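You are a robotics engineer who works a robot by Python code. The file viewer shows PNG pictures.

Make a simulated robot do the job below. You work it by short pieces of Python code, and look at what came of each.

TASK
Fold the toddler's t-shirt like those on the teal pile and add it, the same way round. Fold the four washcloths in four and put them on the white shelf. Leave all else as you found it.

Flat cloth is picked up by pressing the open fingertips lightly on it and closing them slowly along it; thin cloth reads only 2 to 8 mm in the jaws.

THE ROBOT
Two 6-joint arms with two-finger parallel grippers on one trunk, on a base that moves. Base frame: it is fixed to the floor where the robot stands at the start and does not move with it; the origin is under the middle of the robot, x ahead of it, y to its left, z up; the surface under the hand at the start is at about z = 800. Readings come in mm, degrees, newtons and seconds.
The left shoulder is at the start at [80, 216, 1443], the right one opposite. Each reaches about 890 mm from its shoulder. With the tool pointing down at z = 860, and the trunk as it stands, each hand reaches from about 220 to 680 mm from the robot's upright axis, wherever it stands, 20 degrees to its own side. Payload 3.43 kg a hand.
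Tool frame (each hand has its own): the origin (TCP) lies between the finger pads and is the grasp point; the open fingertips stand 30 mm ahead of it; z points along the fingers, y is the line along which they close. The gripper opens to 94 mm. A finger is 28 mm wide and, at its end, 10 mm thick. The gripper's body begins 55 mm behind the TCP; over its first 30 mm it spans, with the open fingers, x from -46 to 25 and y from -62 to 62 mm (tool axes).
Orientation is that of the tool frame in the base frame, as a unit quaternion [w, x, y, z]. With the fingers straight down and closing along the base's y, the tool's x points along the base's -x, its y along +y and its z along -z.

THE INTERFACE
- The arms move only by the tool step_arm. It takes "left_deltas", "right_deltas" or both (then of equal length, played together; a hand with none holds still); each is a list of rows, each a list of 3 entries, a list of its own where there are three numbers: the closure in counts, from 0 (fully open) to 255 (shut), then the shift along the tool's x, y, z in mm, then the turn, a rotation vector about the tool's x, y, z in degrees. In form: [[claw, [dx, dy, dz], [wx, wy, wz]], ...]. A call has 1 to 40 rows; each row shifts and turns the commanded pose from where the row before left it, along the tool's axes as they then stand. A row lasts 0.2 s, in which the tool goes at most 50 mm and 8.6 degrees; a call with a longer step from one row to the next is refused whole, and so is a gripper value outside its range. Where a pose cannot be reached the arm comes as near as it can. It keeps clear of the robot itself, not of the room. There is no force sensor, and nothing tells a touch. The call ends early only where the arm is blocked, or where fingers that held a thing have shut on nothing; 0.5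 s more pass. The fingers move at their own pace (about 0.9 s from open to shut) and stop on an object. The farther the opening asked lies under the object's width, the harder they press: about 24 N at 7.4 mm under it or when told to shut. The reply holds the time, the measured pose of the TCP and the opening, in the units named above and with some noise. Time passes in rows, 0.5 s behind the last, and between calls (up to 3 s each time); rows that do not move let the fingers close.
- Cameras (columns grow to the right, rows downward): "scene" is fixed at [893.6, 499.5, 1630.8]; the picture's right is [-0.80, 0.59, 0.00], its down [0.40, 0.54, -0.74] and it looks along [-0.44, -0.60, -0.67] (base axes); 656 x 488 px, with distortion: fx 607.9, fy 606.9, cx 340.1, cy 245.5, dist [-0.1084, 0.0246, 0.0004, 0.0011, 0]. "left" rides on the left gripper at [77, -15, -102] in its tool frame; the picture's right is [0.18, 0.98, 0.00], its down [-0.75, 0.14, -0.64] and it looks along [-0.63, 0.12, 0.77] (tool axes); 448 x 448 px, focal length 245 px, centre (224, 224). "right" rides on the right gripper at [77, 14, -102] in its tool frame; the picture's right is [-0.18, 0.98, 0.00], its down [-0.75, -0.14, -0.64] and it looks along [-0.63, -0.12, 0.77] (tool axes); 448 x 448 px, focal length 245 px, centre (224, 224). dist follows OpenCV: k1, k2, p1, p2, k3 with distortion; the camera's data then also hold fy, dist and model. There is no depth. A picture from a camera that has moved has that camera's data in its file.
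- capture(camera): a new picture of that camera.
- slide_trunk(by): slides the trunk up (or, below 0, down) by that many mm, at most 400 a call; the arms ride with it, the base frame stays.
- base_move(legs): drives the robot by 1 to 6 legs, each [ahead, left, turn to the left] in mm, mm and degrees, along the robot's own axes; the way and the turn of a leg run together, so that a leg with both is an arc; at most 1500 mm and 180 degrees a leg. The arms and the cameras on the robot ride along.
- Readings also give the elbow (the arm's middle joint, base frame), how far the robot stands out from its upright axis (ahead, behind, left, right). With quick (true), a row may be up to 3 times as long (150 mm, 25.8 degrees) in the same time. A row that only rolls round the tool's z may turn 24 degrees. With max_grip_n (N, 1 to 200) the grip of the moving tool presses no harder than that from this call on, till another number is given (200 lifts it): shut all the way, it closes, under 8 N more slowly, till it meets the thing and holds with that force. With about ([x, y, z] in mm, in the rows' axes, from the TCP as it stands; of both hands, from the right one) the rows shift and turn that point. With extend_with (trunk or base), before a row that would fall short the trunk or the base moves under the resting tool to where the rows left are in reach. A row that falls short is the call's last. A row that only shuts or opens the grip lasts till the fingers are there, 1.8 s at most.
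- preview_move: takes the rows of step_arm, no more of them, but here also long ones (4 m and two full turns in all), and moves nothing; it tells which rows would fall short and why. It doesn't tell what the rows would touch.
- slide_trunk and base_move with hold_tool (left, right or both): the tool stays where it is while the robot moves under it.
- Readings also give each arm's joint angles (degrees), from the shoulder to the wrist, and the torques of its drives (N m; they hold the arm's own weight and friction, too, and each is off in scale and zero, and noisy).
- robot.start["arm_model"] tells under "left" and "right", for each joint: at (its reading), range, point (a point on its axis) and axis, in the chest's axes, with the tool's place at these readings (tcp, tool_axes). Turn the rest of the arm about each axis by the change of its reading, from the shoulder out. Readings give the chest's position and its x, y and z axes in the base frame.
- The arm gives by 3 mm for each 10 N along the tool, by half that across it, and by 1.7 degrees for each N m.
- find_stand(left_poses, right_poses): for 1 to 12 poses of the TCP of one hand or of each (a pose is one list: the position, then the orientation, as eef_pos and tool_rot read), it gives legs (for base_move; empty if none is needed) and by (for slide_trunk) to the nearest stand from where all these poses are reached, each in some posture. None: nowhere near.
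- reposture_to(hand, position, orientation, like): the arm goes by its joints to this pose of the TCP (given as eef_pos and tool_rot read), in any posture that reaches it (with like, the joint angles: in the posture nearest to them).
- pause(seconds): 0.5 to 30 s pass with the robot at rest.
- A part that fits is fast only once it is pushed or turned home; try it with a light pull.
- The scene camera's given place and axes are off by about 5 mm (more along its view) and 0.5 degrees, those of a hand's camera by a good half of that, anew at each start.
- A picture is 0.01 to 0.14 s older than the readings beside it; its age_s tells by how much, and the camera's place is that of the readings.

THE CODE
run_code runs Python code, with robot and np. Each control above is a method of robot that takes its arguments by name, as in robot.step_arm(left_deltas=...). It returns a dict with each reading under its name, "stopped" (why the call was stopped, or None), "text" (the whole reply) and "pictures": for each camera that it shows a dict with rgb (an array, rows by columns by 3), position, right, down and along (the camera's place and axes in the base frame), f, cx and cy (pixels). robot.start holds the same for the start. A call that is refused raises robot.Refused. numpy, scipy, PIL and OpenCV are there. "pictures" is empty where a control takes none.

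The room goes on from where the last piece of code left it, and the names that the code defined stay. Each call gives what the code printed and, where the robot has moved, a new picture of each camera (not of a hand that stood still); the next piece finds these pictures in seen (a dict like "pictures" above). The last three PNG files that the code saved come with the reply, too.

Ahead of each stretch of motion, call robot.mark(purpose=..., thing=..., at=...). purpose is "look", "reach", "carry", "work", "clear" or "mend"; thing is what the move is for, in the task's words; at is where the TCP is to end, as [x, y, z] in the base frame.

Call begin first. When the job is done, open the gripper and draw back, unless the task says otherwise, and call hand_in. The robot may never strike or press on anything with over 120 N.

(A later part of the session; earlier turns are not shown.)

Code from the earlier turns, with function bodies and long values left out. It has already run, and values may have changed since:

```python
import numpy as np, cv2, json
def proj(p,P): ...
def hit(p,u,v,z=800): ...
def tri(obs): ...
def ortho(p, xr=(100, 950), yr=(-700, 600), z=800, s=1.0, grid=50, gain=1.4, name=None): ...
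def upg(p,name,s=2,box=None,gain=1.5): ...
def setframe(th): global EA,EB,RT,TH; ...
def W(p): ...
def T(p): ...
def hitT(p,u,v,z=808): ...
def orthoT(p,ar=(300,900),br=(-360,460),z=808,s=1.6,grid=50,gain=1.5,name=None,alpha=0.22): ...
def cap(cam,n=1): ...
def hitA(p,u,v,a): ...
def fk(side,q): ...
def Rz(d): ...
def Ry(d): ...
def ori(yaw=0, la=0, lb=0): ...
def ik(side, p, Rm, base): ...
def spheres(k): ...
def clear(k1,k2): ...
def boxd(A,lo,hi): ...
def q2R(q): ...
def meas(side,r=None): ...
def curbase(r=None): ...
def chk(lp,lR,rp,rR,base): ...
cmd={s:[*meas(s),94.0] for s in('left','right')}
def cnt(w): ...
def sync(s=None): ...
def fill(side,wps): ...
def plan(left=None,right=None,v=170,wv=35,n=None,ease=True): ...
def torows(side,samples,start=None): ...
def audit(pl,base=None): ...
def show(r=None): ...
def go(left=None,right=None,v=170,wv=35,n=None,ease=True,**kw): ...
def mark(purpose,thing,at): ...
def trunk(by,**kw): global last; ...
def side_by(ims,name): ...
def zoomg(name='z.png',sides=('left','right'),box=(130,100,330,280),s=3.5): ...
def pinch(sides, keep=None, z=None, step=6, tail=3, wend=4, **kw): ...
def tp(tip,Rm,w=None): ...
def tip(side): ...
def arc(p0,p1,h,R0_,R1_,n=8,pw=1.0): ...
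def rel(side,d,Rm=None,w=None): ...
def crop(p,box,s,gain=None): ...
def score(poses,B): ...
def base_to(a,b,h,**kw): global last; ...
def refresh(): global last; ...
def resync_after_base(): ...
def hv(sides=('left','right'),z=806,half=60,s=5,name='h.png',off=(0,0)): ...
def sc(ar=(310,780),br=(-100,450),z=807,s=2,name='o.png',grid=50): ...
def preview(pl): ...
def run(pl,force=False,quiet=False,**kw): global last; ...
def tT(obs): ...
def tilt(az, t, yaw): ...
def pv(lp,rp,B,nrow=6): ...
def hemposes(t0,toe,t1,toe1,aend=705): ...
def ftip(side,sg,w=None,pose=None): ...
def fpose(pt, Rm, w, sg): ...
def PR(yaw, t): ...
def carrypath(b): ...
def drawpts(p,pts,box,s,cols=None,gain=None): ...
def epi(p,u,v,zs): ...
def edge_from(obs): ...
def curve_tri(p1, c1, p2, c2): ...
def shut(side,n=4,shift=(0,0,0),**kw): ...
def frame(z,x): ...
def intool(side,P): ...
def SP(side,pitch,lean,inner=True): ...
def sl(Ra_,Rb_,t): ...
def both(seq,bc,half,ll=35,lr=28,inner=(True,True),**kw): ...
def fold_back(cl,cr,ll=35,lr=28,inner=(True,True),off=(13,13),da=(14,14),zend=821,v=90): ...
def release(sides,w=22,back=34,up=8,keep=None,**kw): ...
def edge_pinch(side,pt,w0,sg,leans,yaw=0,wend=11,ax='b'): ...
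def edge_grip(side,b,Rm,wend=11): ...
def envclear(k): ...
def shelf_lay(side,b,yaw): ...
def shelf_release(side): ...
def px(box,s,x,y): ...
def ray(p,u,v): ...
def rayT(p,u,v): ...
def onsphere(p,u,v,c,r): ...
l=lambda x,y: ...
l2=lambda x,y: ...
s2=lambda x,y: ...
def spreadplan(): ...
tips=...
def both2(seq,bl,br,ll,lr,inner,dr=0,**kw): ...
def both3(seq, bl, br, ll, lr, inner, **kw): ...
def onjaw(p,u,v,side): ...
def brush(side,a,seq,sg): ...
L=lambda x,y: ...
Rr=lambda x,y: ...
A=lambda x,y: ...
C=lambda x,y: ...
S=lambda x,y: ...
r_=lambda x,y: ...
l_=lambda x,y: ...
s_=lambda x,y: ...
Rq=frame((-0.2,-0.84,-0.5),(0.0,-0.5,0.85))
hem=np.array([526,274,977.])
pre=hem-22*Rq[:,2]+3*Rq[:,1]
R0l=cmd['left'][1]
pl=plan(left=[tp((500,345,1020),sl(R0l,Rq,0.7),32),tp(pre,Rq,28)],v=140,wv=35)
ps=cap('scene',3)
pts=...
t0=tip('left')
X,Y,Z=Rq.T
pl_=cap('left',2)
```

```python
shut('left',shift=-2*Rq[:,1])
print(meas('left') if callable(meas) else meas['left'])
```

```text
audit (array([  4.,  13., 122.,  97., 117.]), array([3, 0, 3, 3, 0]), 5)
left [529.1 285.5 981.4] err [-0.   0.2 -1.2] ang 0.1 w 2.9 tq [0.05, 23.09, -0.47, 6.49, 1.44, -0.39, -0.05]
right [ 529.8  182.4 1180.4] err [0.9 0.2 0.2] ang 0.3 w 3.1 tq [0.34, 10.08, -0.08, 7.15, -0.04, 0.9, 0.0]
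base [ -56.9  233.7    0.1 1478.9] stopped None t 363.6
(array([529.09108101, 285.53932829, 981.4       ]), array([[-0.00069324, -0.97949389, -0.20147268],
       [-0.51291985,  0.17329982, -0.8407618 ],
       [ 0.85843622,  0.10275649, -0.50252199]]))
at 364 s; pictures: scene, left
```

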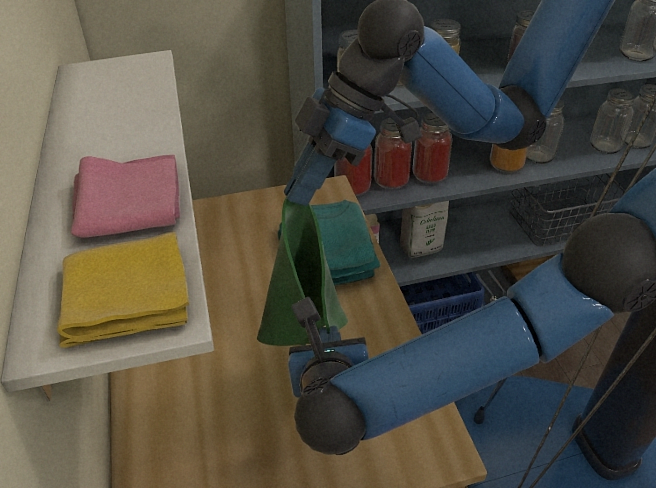

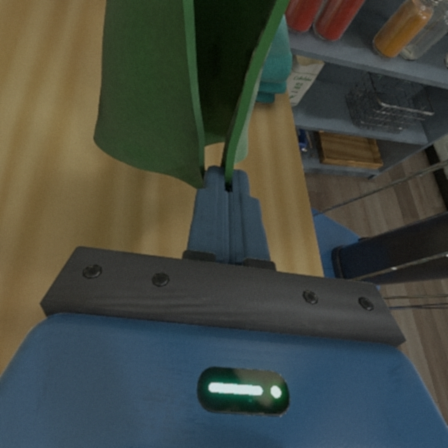

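```python
RLs=SP('left',-30,12,True); RRs=SP('right',-30,20,True)
Rl0=cmd['left'][1]; Rr0=cmd['right'][1]
lw=[tp((495,298,1020),sl(Rl0,RLs,0.3),0),tp((435,328,1060),sl(Rl0,RLs,0.68),0),tp((358,344,1072),RLs,0)]
rw=[tp((505,165,1145),sl(Rr0,RRs,0.35),0),tp((438,145,1112),sl(Rr0,RRs,0.72),0),tp((358,134,1072),RRs,0)]
pl=plan(left=lw,right=rw,v=130,wv=38)
print([round(float(np.linalg.norm(tips(a)-tips(b)))) for a,b in zip(pl['left'],pl['right'])])
mark('work','green washcloth',lw[-1][0])
run(pl)
```

```text
[201, 195, 189, 185, 183, 182, 182, 184, 187, 192, 197, 203, 208, 210]
audit (array([  8.,   8.,  82.,  97., 120.]), array([13,  5, 13,  0,  0]), 14)
left [ 343.2  350.7 1097.2] err [-0.1  0.5 -0.2] ang 0.4 w 2.8 tq [0.46, 5.55, -0.12, 7.61, 0.22, 0.41, 0.03]
right [ 344.6  123.3 1096.6] err [ 0.7 -0.4  0.2] ang 0.3 w 3.1 tq [0.04, 2.97, -0.09, 7.49, 0.16, 0.76, 0.01]
base [ -57.   233.8    0.1 1478.9] stopped None t 367.1
at 367 s; pictures: scene, right, left
```

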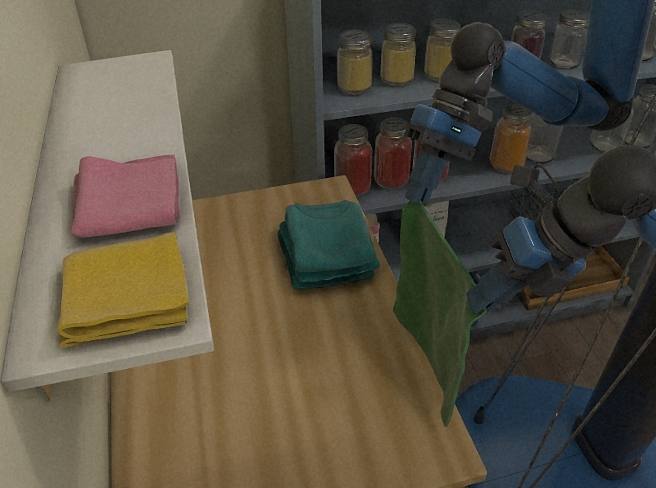

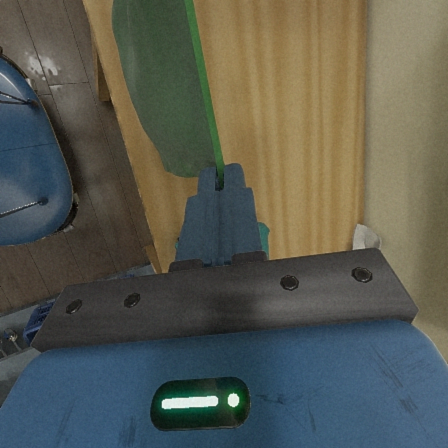

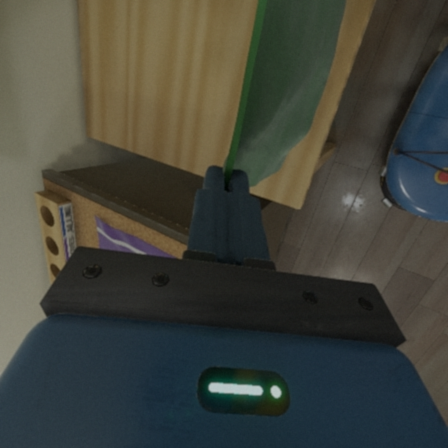

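```python
pl_=cap('left',3); ps=cap('scene',4); pr=cap('right',3)
side_by([crop(ps,(380,175,520,435),4,2.2)],'s.png')
side_by([crop(pl_,(190,0,370,230),3.3,2.2),crop(pr,(90,0,270,230),3.3,2.2)],'l.png')
```

```text
at 369 s; pictures: s.png, l.png
```

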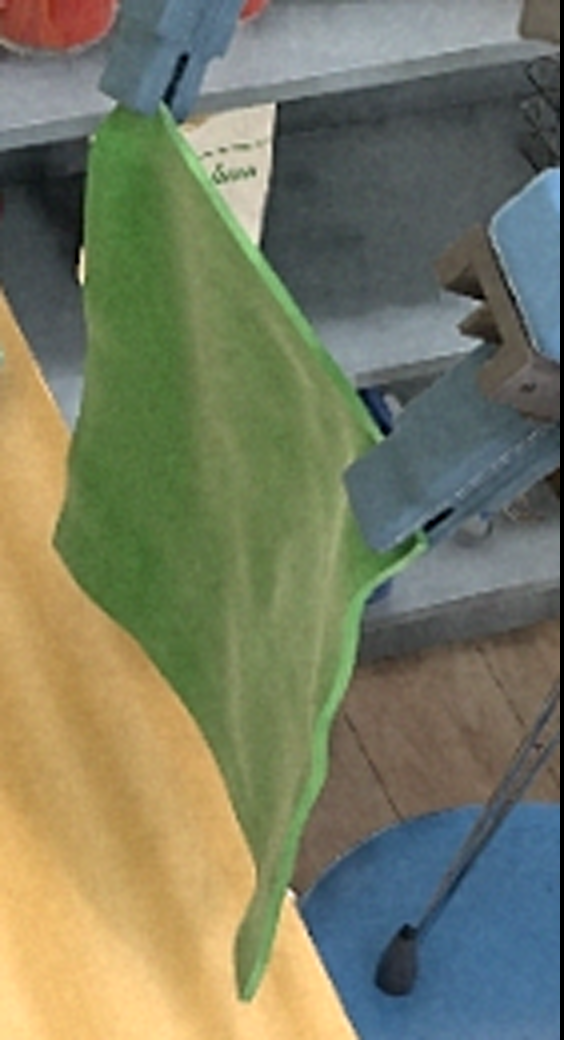

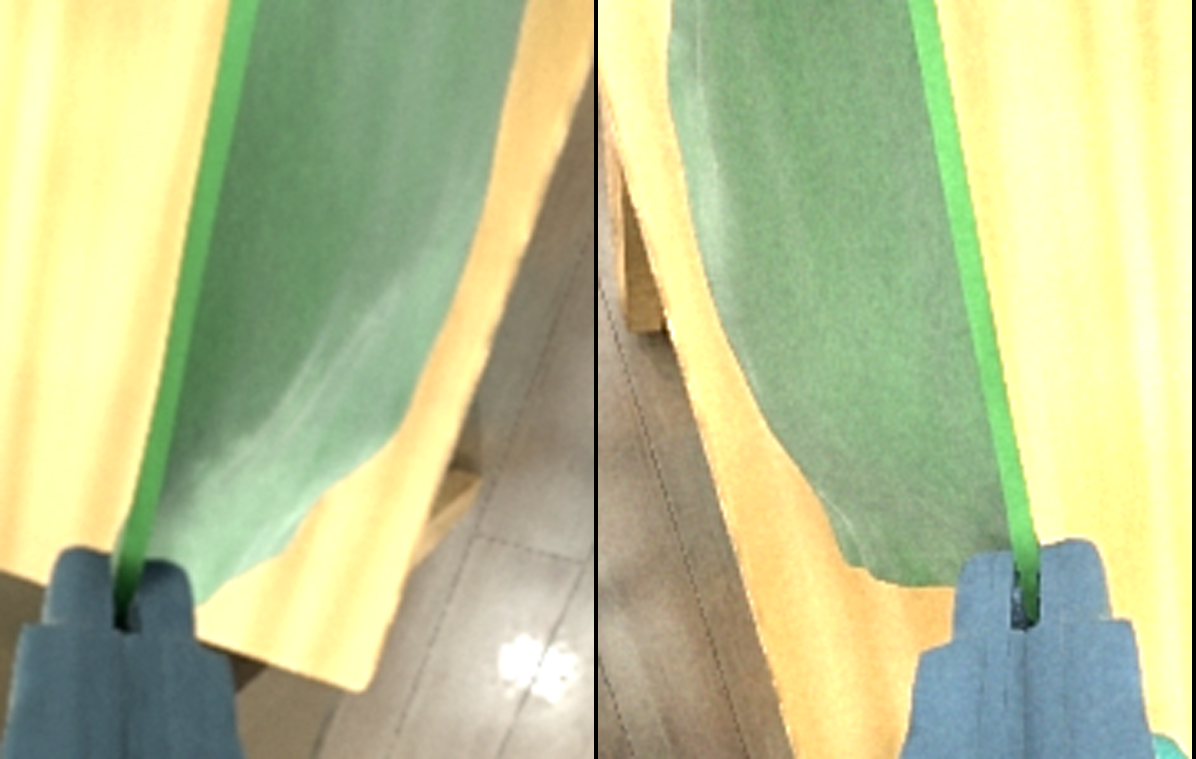

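```python
s_=lambda x,y:(380+x/4,175+y/4); l_=lambda x,y:(190+x/3.3,y/3.3); r_=lambda x,y:(90+(x-598)/3.3,y/3.3)
for P,e in curve_tri(ps,[s_(245,998)],pl_,[l_(*q) for q in [(520,10),(470,250),(400,430),(320,500),(275,555),(200,600)]]): print('BL',np.round(P,1),round(e,1))
for P,e in curve_tri(ps,[s_(55,540)],pr,[r_(*q) for q in [(690,220),(730,350),(810,490),(850,565),(900,585),(955,587)]]): print('BR',np.round(P,1),round(e,1))
for P,e in curve_tri(ps,[s_(130,635),s_(200,730),s_(255,860)],pl_,[l_(*q) for q in [(525,0),(470,250),(400,430),(320,500)]]): print('low',np.round(P,1),round(e,1))
P=onjaw(ps,*s_(423,537),'left'); print('TL',P,intool('left',P))
for xy in [(165,108),(220,205),(280,295),(340,385),(380,437)]:
    o,d=rayT(ps,*s_(*xy)); Rm=SP('left',-30,0); t=(np.array([358,240,1072])-o)@Rm[:,1]/(d@Rm[:,1]); print(np.round(o+t*d))
```

```text
BL [380.5 363.  843.4] 0.0
BR [375.4 129.7 844.5] 0.1
low [357.1 177.  829.5] 0.2
low [349.2 237.3 836.4] 0.1
low [351.  301.9 835.1] 0.1
TL [ 350.88655186  359.7637696  1084.3208536 ] [-12.5   0.  -17.2]
[ 351.  139. 1084.]
[ 352.  196. 1083.]
[ 351.  247. 1085.]
[ 350.  294. 1086.]
[ 348.  321. 1089.]
at 369 s; pictures: none, as the robot has not moved
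```

```python
seq=[(318,1058,-25),(303,1028,-22),(318,998,-22),(375,945,-20),(460,903,-15),(530,888,-12),(584,882,-10)]
pl=both3(seq,345.5,132.5,12,20,(True,True),v=135)
print(audit(pl)); r=preview(pl); print(r['text'][:400])
```

```text
(array([ 5.,  6., 83., 95., 98.]), array([ 1,  1,  0, 16, 16]), 17)
every row is in reach
at 369 s; pictures: scene
```

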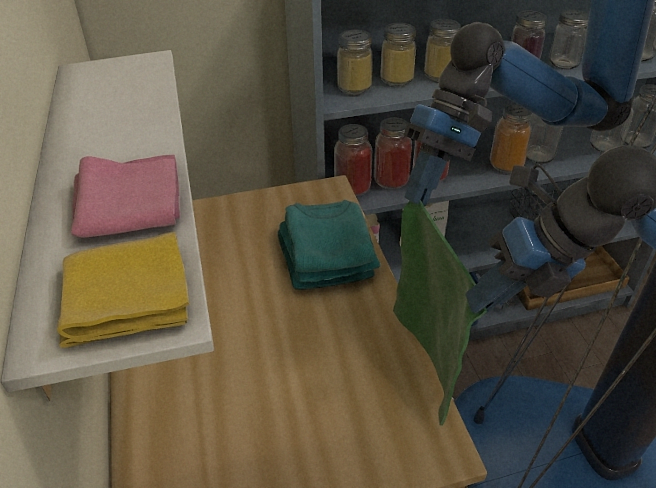

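```python
seq=[(312,1058,-24),(297,1032,-21),(303,1003,-20),(350,960,-19),(460,903,-15),(530,888,-12),(584,882,-10)]
pl=both3(seq,345.5,132.5,12,20,(True,True),v=120)
mark('work','green washcloth',tp((584,345,882),SP('left',-10,12))[0])
run(pl)
pl_=cap('left',2); ps=cap('scene',3); pr=cap('right',2)
side_by([crop(pl_,(224,0,448,280),3,1.8),crop(pr,(0,0,224,280),3,1.8)],'l.png')
side_by([crop(ps,(270,300,470,470),4.5,1.7)],'s.png')
```

```text
audit (array([ 5.,  6., 83., 95., 98.]), array([ 2,  2,  0, 18, 18]), 19)
left [579.  351.8 909.6] err [ 0.   0.1 -1.3] ang 0.2 w 2.8 tq [-0.07, 21.39, -0.38, 7.75, 0.22, 0.01, 0.11]
right [580.1 122.7 909.5] err [ 1.   0.5 -0.3] ang 0.1 w 3.1 tq [-0.03, 11.74, -0.3, 8.09, 0.21, 0.19, 0.04]
base [ -56.8  233.7    0.1 1478.9] stopped None t 373.7
at 374 s; pictures: scene, right, left, l.png, s.png
```

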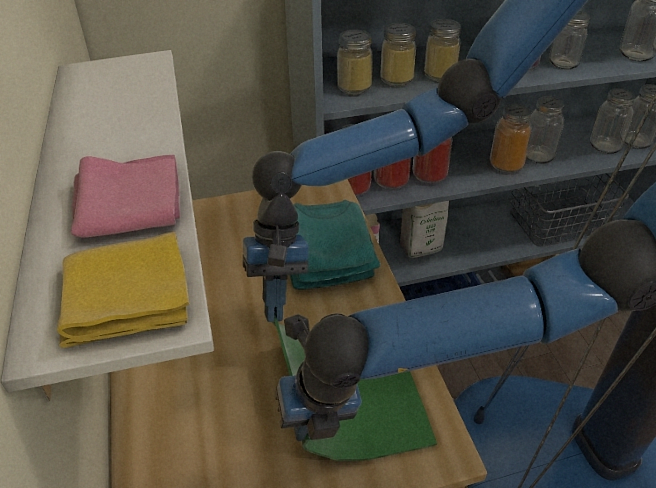

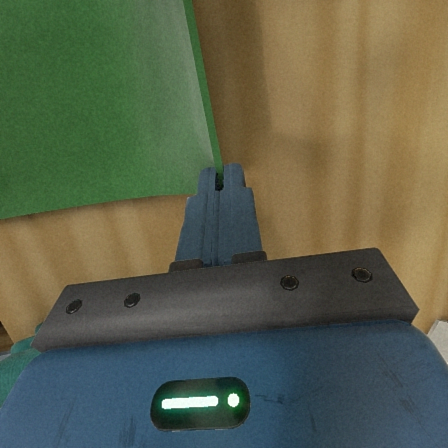

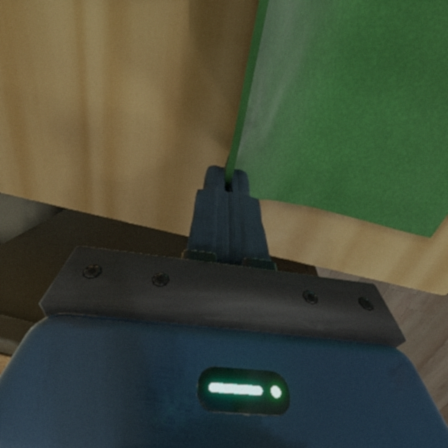

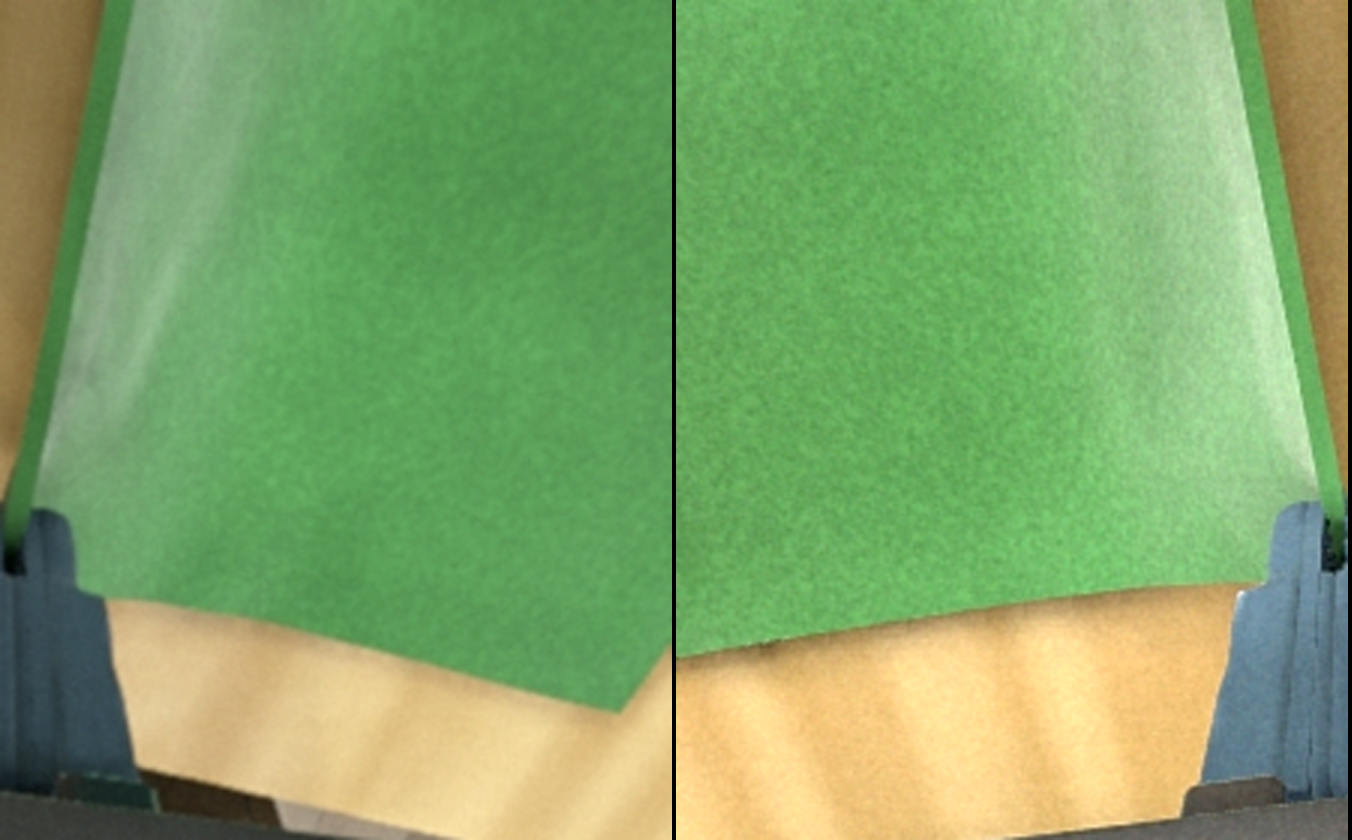

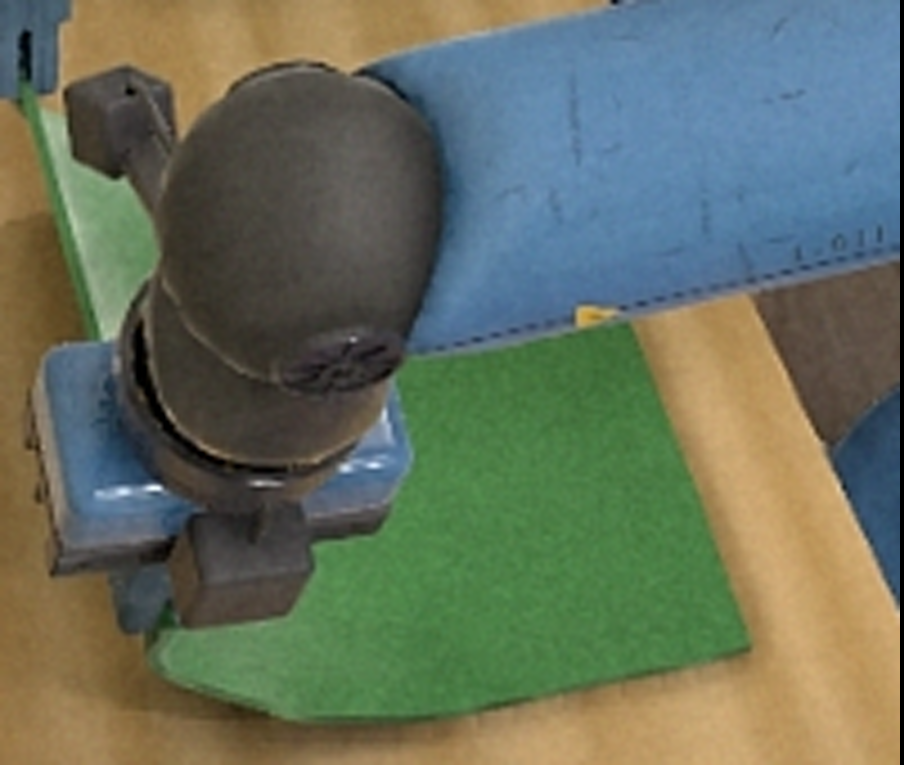

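```python
l_=lambda x,y:(224+x/3,y/3); r_=lambda x,y:((x-676)/3,y/3); s_=lambda x,y:(270+x/4.5,300+y/4.5)
print('BL',hitT(pl_,*l_(621,712),803.5),hitT(pl_,*l_(670,645),803.5),hitT(pl_,*l_(350,645),803.5))
print('scene',hitT(ps,*s_(750,648),803.5),hitT(ps,*s_(634,325),803.5))
print('right side',hitT(pr,*r_(680,657),803.5),hitT(pr,*r_(900,618),803.5))
```

```text
BL [391.8446865  377.52494353 803.5       ] [390.70092733 353.9679446  803.5       ] [477.0943471  375.19209559 803.5       ]
scene [386.11378319 371.08709913 803.5       ] [378.50748788 234.80611908 803.5       ]
right side [389.96550579 126.41960144 803.5       ] [454.4935073 125.4016982 803.5      ]
at 374 s; pictures: none, as the robot has not moved
```

```python
seq=[(551,894,-13,-2),(501,896,-22,-4),(456,877,-35,-7),(424,844,-46,-9),(410,820,-52,-10)]
pl=both3(seq,[347,350,352.5,354,354.5],[134,137,139.5,141,141.5],12,20,(True,True),v=110)
mark('work','green washcloth',tp((410,354,820),SP('left',-52,12))[0])
run(pl)
pl_=cap('left',2); ps=cap('scene',3); pr=cap('right',2)
side_by([crop(pl_,(100,0,350,250),3,1.8),crop(pr,(100,0,350,250),3,1.8)],'l.png')
side_by([crop(ps,(290,280,470,470),5,1.7)],'s.png')
```

```text
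audit (array([25., 23., 85., 24., 24.]), array([ 0,  0,  0, 11, 11]), 12)
left [386.5 360.5 837.1] err [-0.4 -0.3 -1. ] ang 0.3 w 2.8 tq [-0.37, 5.51, 0.34, 8.04, 0.24, 0.63, -0.07]
right [378.5 131.3 837.5] err [0.7 0.1 0.1] ang 0.1 w 3.1 tq [0.24, 2.03, 0.05, 8.14, 0.11, 0.8, 0.06]
base [ -57.1  233.7    0.1 1478.9] stopped None t 376.5
at 377 s; pictures: scene, right, left, l.png, s.png
```

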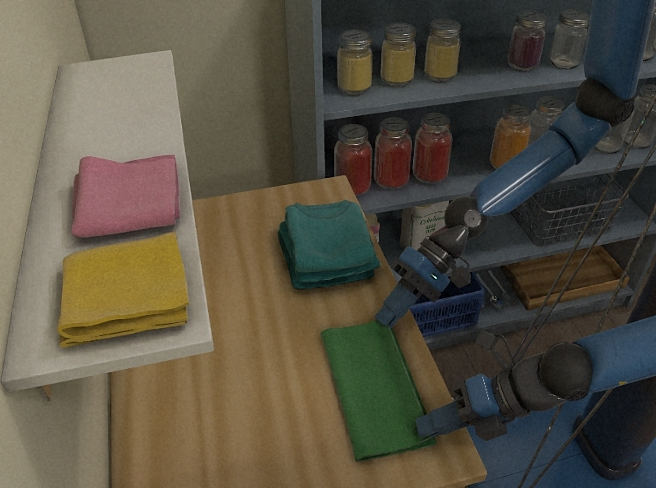

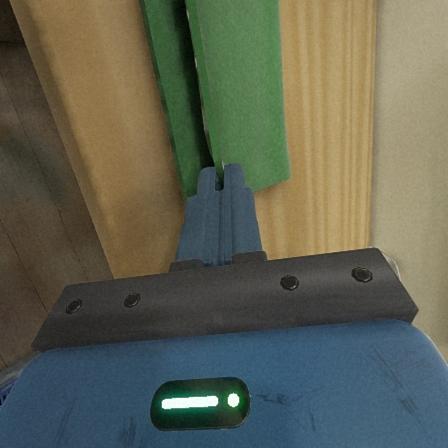

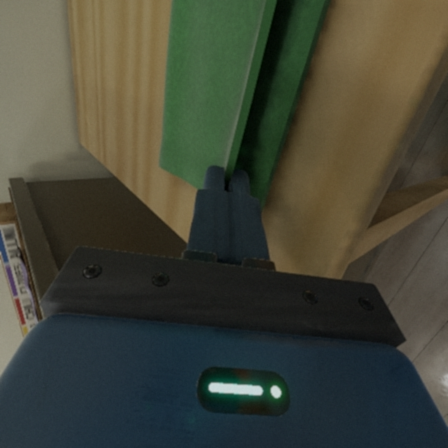

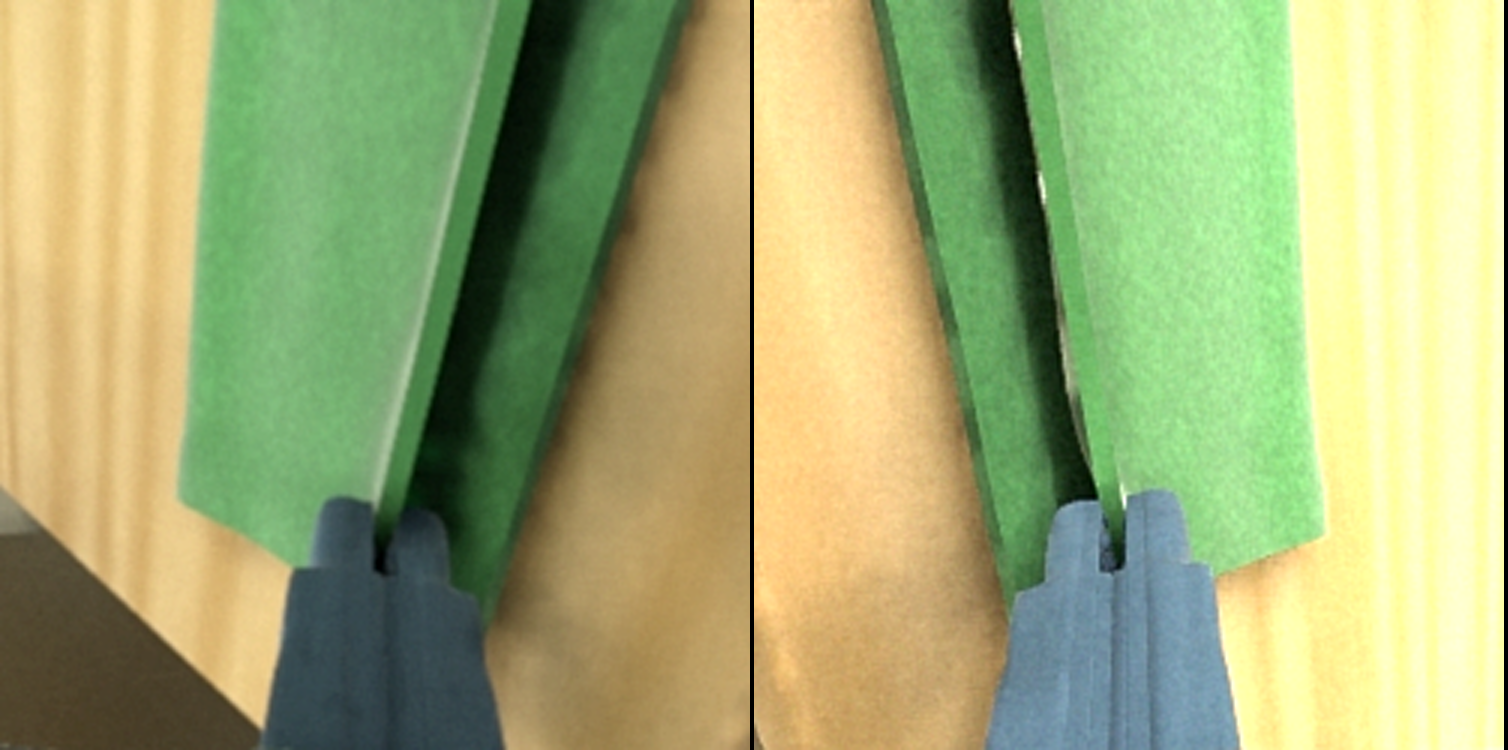

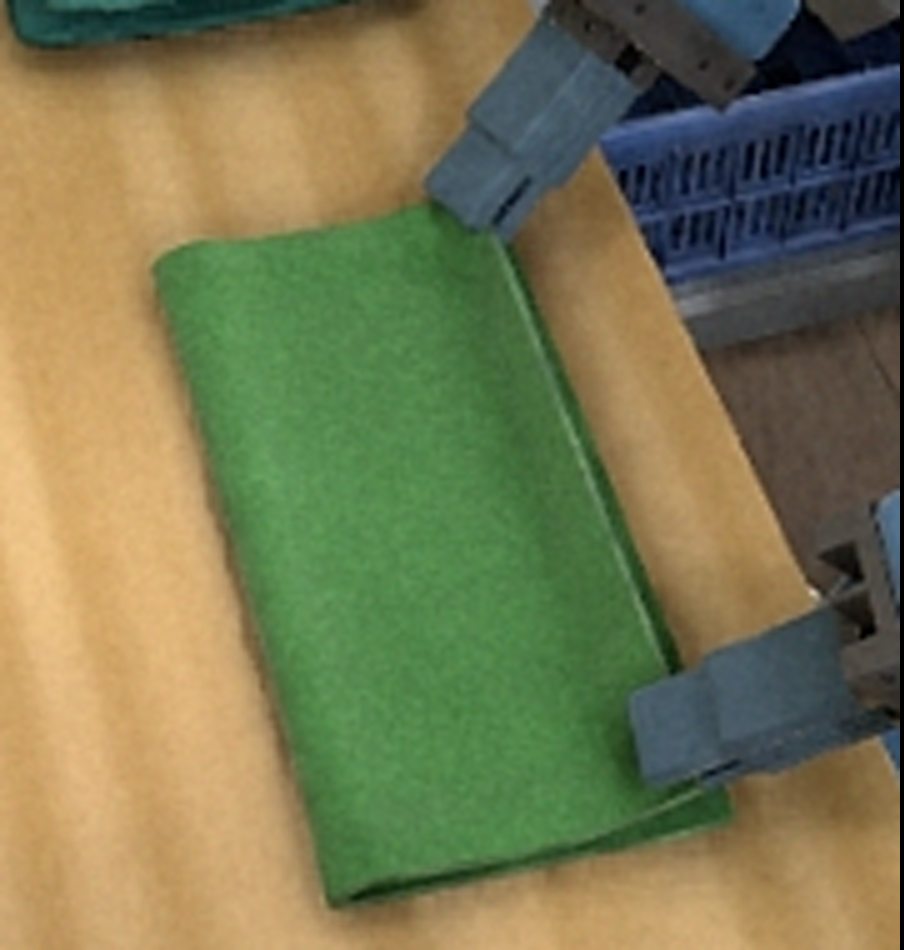

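```python
mark('clear','green washcloth',cmd['left'][0]+np.array([-28,0,24]))
release(('left','right'))
pl_=cap('left',2); ps=cap('scene',3); pr=cap('right',2)
side_by([crop(pl_,(100,0,350,250),3,1.8),crop(pr,(100,0,350,250),3,1.8)],'l.png')
side_by([crop(ps,(290,280,470,470),5,1.7)],'s.png')
```

```text
audit (array([44., 44., 86., 26., 26.]), array([5, 5, 0, 0, 0]), 6)
left [360.7 369.6 860.4] err [ 0.   0.2 -0.7] ang 0.3 w 21.8 tq [-0.18, 2.71, -0.18, 7.85, 0.21, 0.66, -0.01]
right [354.2 117.  859.8] err [ 0.8 -0.3 -0.1] ang 0.1 w 22.1 tq [-0.26, 1.49, -0.17, 7.56, 0.26, 0.99, -0.01]
base [ -56.8  233.7    0.1 1478.9] stopped None t 378.3
at 378 s; pictures: scene, right, left, l.png, s.png
```

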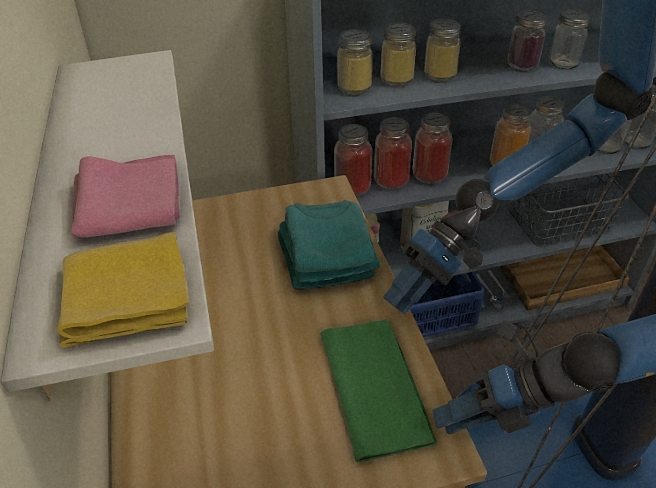

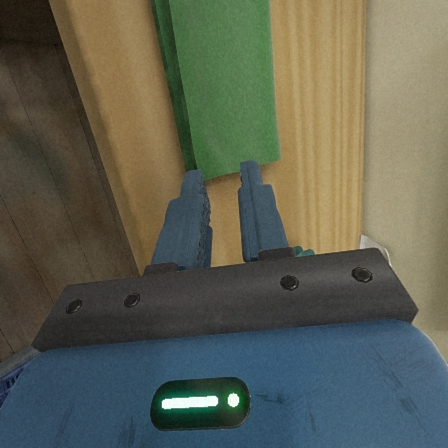

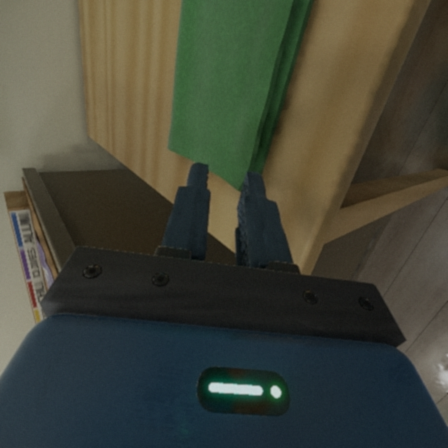

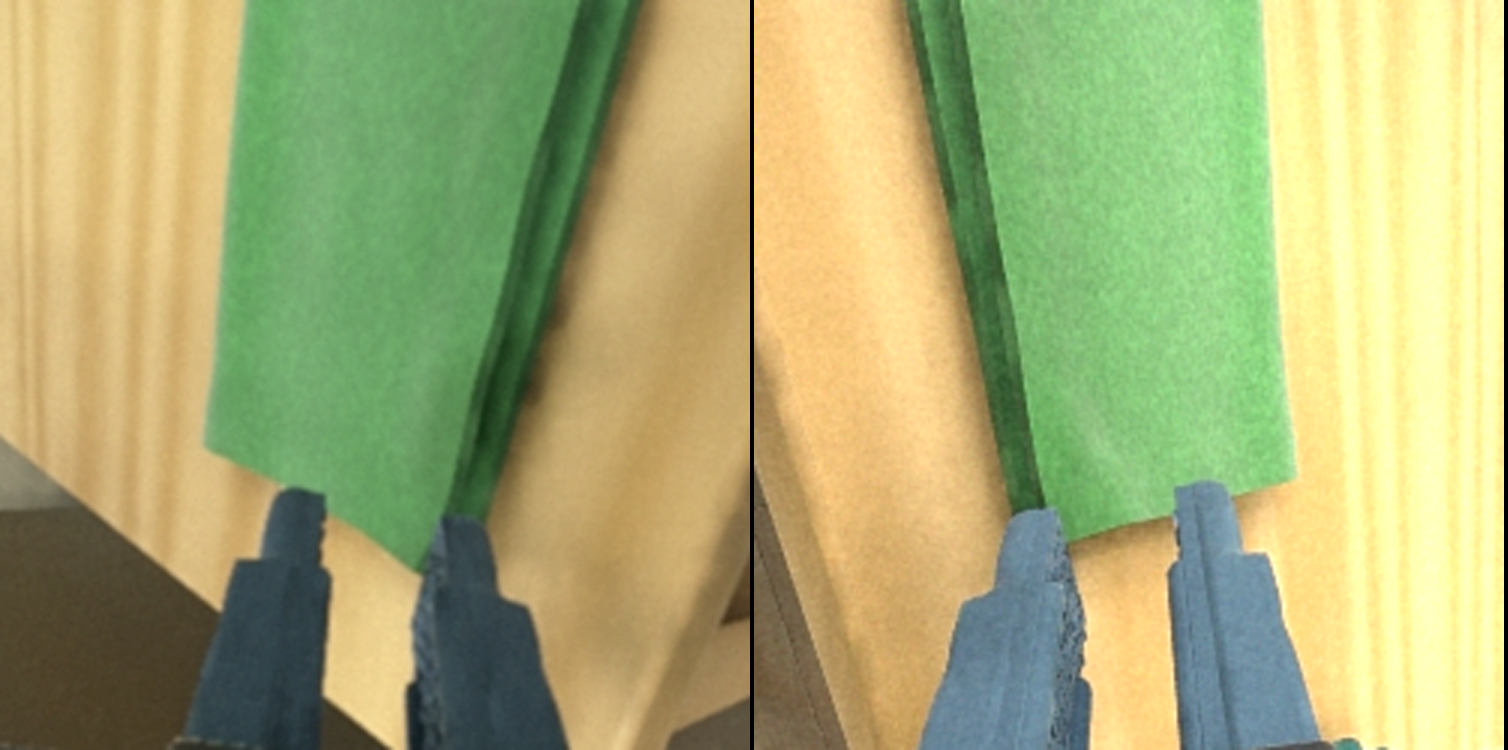

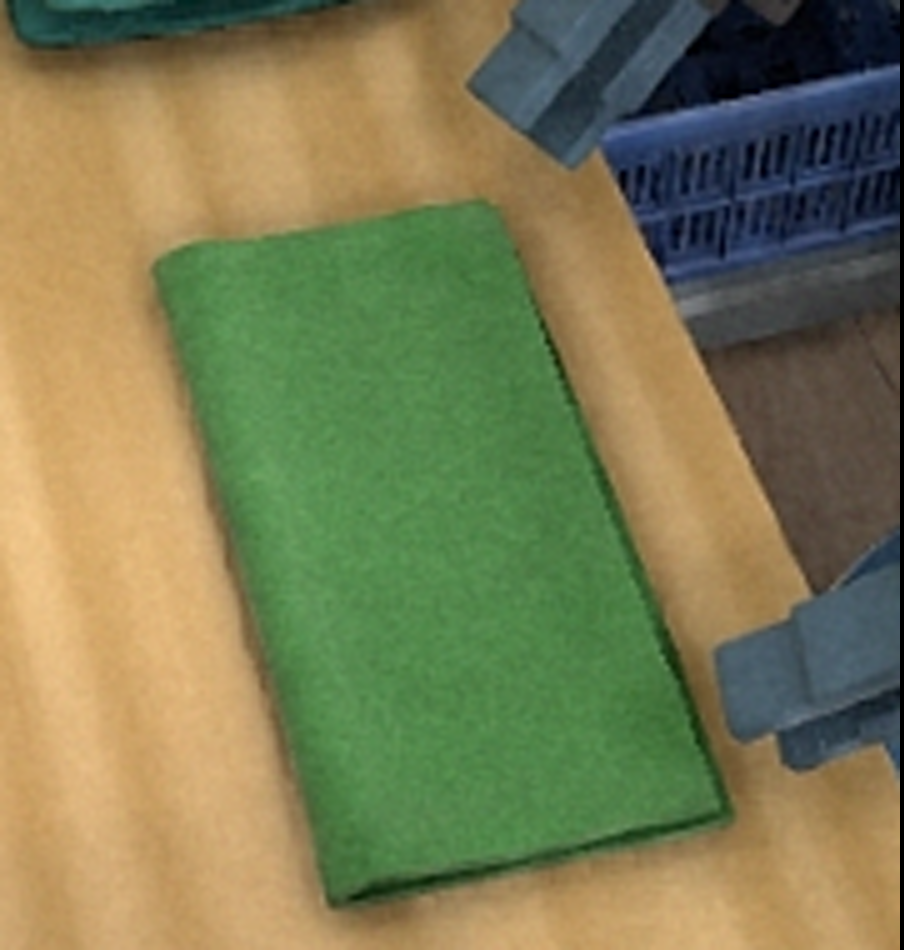

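```python
Rr0=cmd['right'][1]; Rl0=cmd['left'][1]; RP=ori(0,0,7.5); RLp=ori(10,-16,5)
up=np.array([0,0,85.])
pre=fpose(np.array((451,342,828.))+up,RP,33,-1)
lw=[tp((355,428,905),sl(Rl0,RLp,0.5),24),tp(np.array((338,512,868.))+up,RLp,30)]
rw=[tp((395,215,900),sl(Rr0,RP,0.5),28),pre]
pl=plan(left=lw,right=rw,v=190,wv=42)
mark('reach','green washcloth',fpose((451,344,805.2),RP,33,-1)[0])
run(pl)
trunk(-85)
pr=cap('right',3); pl_=cap('left',3)
side_by([crop(pr,(190,50,300,260),5,1.7),crop(pl_,(30,100,110,220),6,2.3)],'r.png')
```

```text
audit (array([21., 13., 63., 62., 61.]), array([13, 13, 13,  0,  0]), 14)
left [329.8 514.3 981.3] err [ 0.  -0.3 -0.4] ang 0.3 w 28.8 tq [-0.6, 5.47, -0.32, 7.97, 0.35, 0.12, 0.01]
right [450.6 362.3 940.7] err [-0.4  0.   0.1] ang 0.4 w 32.1 tq [0.11, 13.5, -0.16, 7.27, -0.03, -0.07, 0.04]
base [ -57.4  233.3    0.1 1478.9] stopped None t 381.8
left [330.  515.  896.4] err [ 0.3  0.4 -0.2] ang 0.3 w 28.8 tq [-0.36, 4.77, 0.55, 7.86, 0.27, 0.17, 0.01]
right [451.  362.1 856.2] err [-0.  -0.2  0.7] ang 0.4 w 32.1 tq [0.31, 13.51, -0.02, 7.25, -0.07, -0.04, 0.01]
base [ -57.2  233.7    0.1 1393.8] stopped None t 383.4
at 383 s; pictures: scene, right, left, r.png
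```

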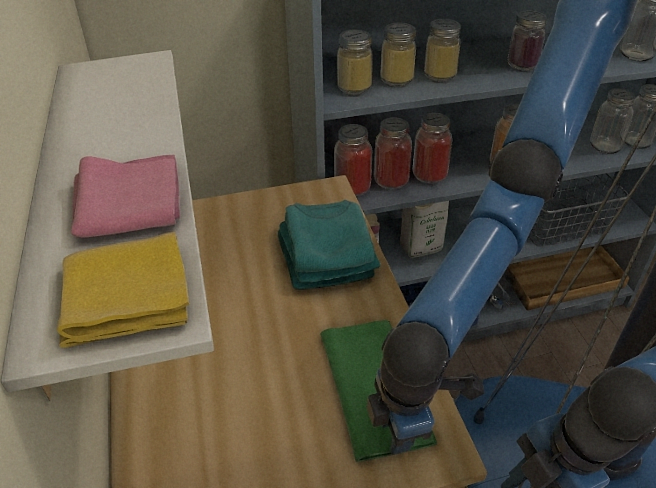

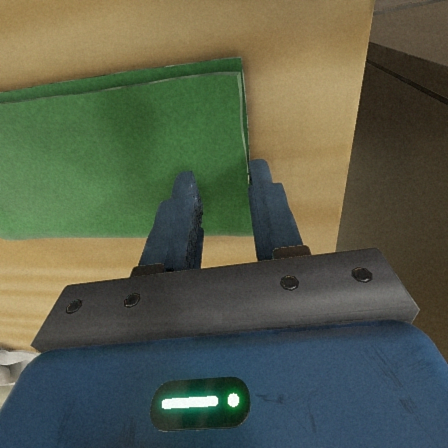

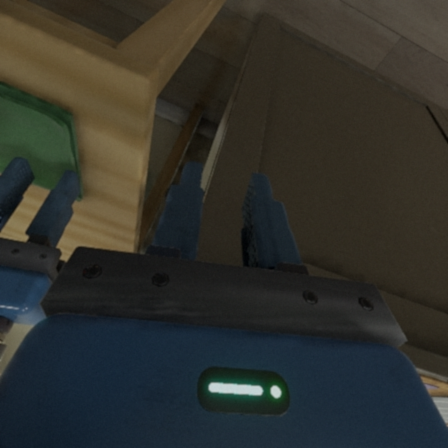

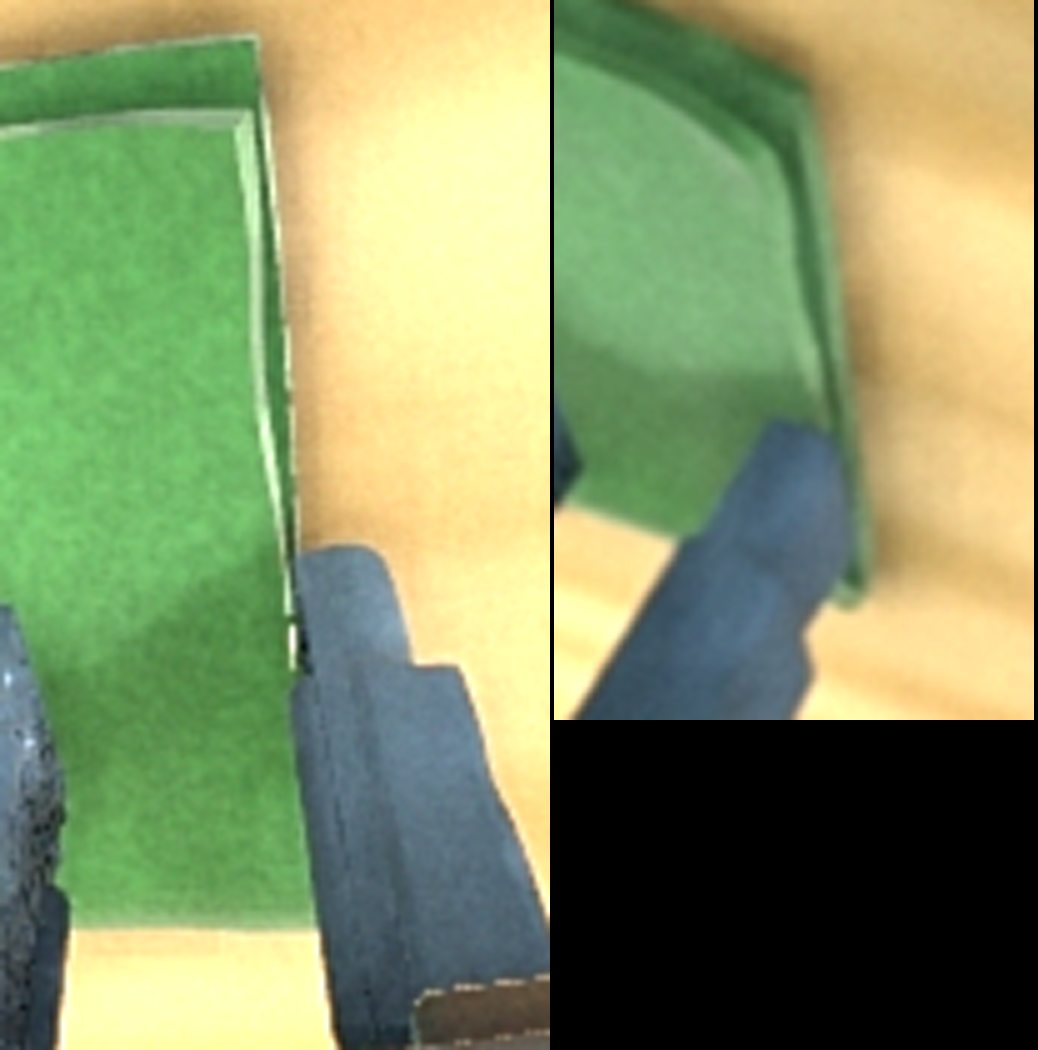

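```python
r_=lambda x,y:(190+x/5,50+y/5)
for nm,xy,z in [('botcorner',(257,37),803),('topcorner',(240,125),808),('bot',(300,540),802),('top',(290,560),808),('far',(250,930),814)]: print(nm,np.round(hitT(pr,*r_(*xy),z),1))
```

```text
botcorner [390.8 375.1 803. ]
topcorner [397.6 372.8 808. ]
bot [447.6 373.2 802. ]
top [447.4 372.2 808. ]
far [507.8 359.  814. ]
at 383 s; pictures: none, as the robot has not moved
```

```python
pt=np.array((451,343.7,805.2))
go(right=[fpose(pt+np.array([0,0.5,8]),RP,33,-1),fpose(pt,RP,33,-1)],v=45)
edge_pinch('right',pt,33,-1,[8.5,9.5,10.5,11,11,11])
pr=cap('right',3); pl_=cap('left',3); ps=cap('scene',2)
side_by([crop(pr,(160,70,300,240),4.5,1.7),crop(pl_,(0,110,100,230),6,2.3)],'r.png')
```

```text
audit (array([21.,  6., 62., 63., 54.]), array([0, 3, 0, 0, 2]), 4)
left [329.6 515.  896.1] err [-0.1  0.4 -0.5] ang 0.3 w 28.8 tq [-0.43, 5.04, 0.01, 8.09, 0.28, 0.18, -0.06]
right [450.9 364.5 834.2] err [-0.1  0.5  1.4] ang 0.4 w 32.3 tq [-0.2, 13.02, -0.34, 6.44, -0.07, 0.21, 0.02]
base [ -57.6  233.7    0.1 1393.9] stopped None t 384.6
audit (array([21.,  5., 66., 63., 55.]), array([0, 2, 0, 0, 0]), 7)
left [329.9 515.  896. ] err [ 0.2  0.4 -0.6] ang 0.3 w 28.8 tq [-0.23, 5.95, 0.28, 8.26, 0.31, 0.16, -0.03]
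right [450.9 355.3 834.8] err [-0.1  0.5  1.2] ang 0.4 w 8.1 tq [0.11, 12.8, -0.07, 6.93, 0.0, -0.01, 0.0]
base [ -57.2  233.7    0.1 1393.8] stopped None t 386.6
at 387 s; pictures: scene, right, r.png
```

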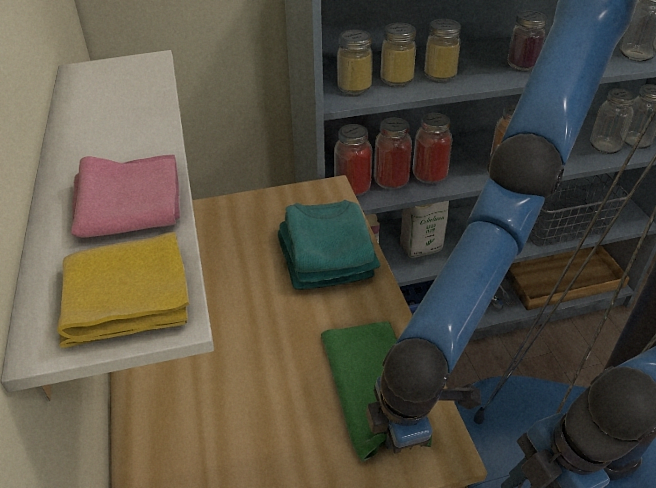

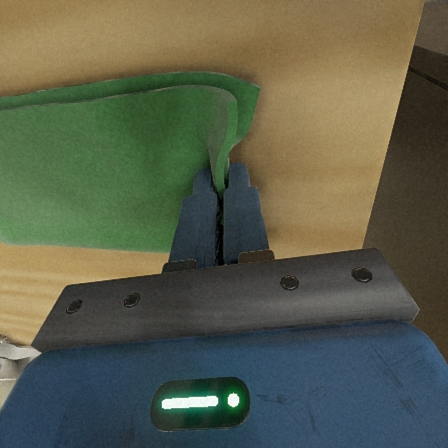

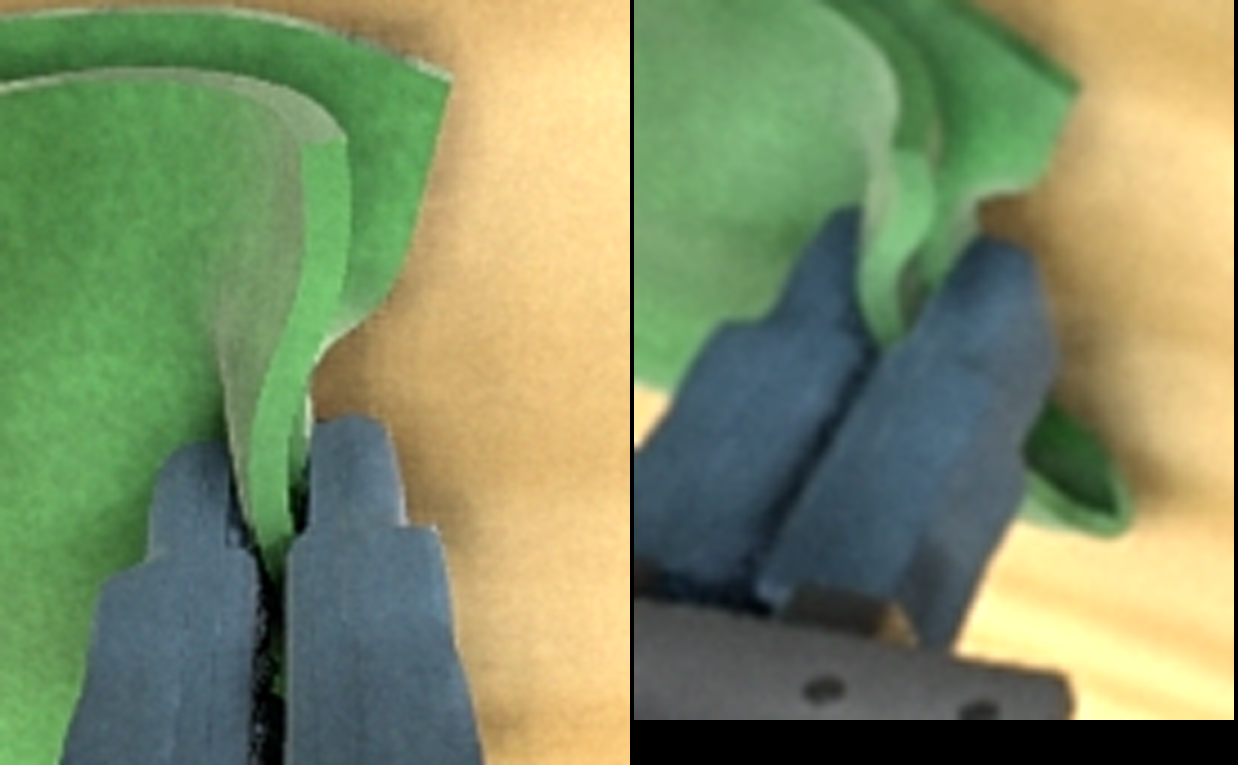

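```python
p0=tip('right'); Rr0=cmd['right'][1]
wps=arc(p0,np.array((442,149,828.)),66,Rr0,ori(0,0,-38),8,0.85)
mark('work','green washcloth',wps[-1][0])
go(right=wps,v=110)
pr=cap('right',2); ps=cap('scene',2)
side_by([crop(pr,(100,30,360,260),3.3,1.8),crop(ps,(310,290,450,420),5.5,1.7)],'r.png')
```

```text
audit (array([21.,  9., 71., 63., 20.]), array([ 0,  0,  0,  0, 13]), 14)
left [330.  514.9 895.9] err [ 0.2  0.3 -0.7] ang 0.3 w 28.8 tq [-0.33, 5.59, 0.12, 8.2, 0.36, 0.14, 0.04]
right [443.7 130.6 851.9] err [1.7 0.1 0.3] ang 0.3 w 7.8 tq [-0.28, 7.95, -0.11, 8.04, 0.5, -0.08, 0.06]
base [ -57.1  233.6    0.1 1393.9] stopped None t 389.9
at 390 s; pictures: scene, right, r.png
```

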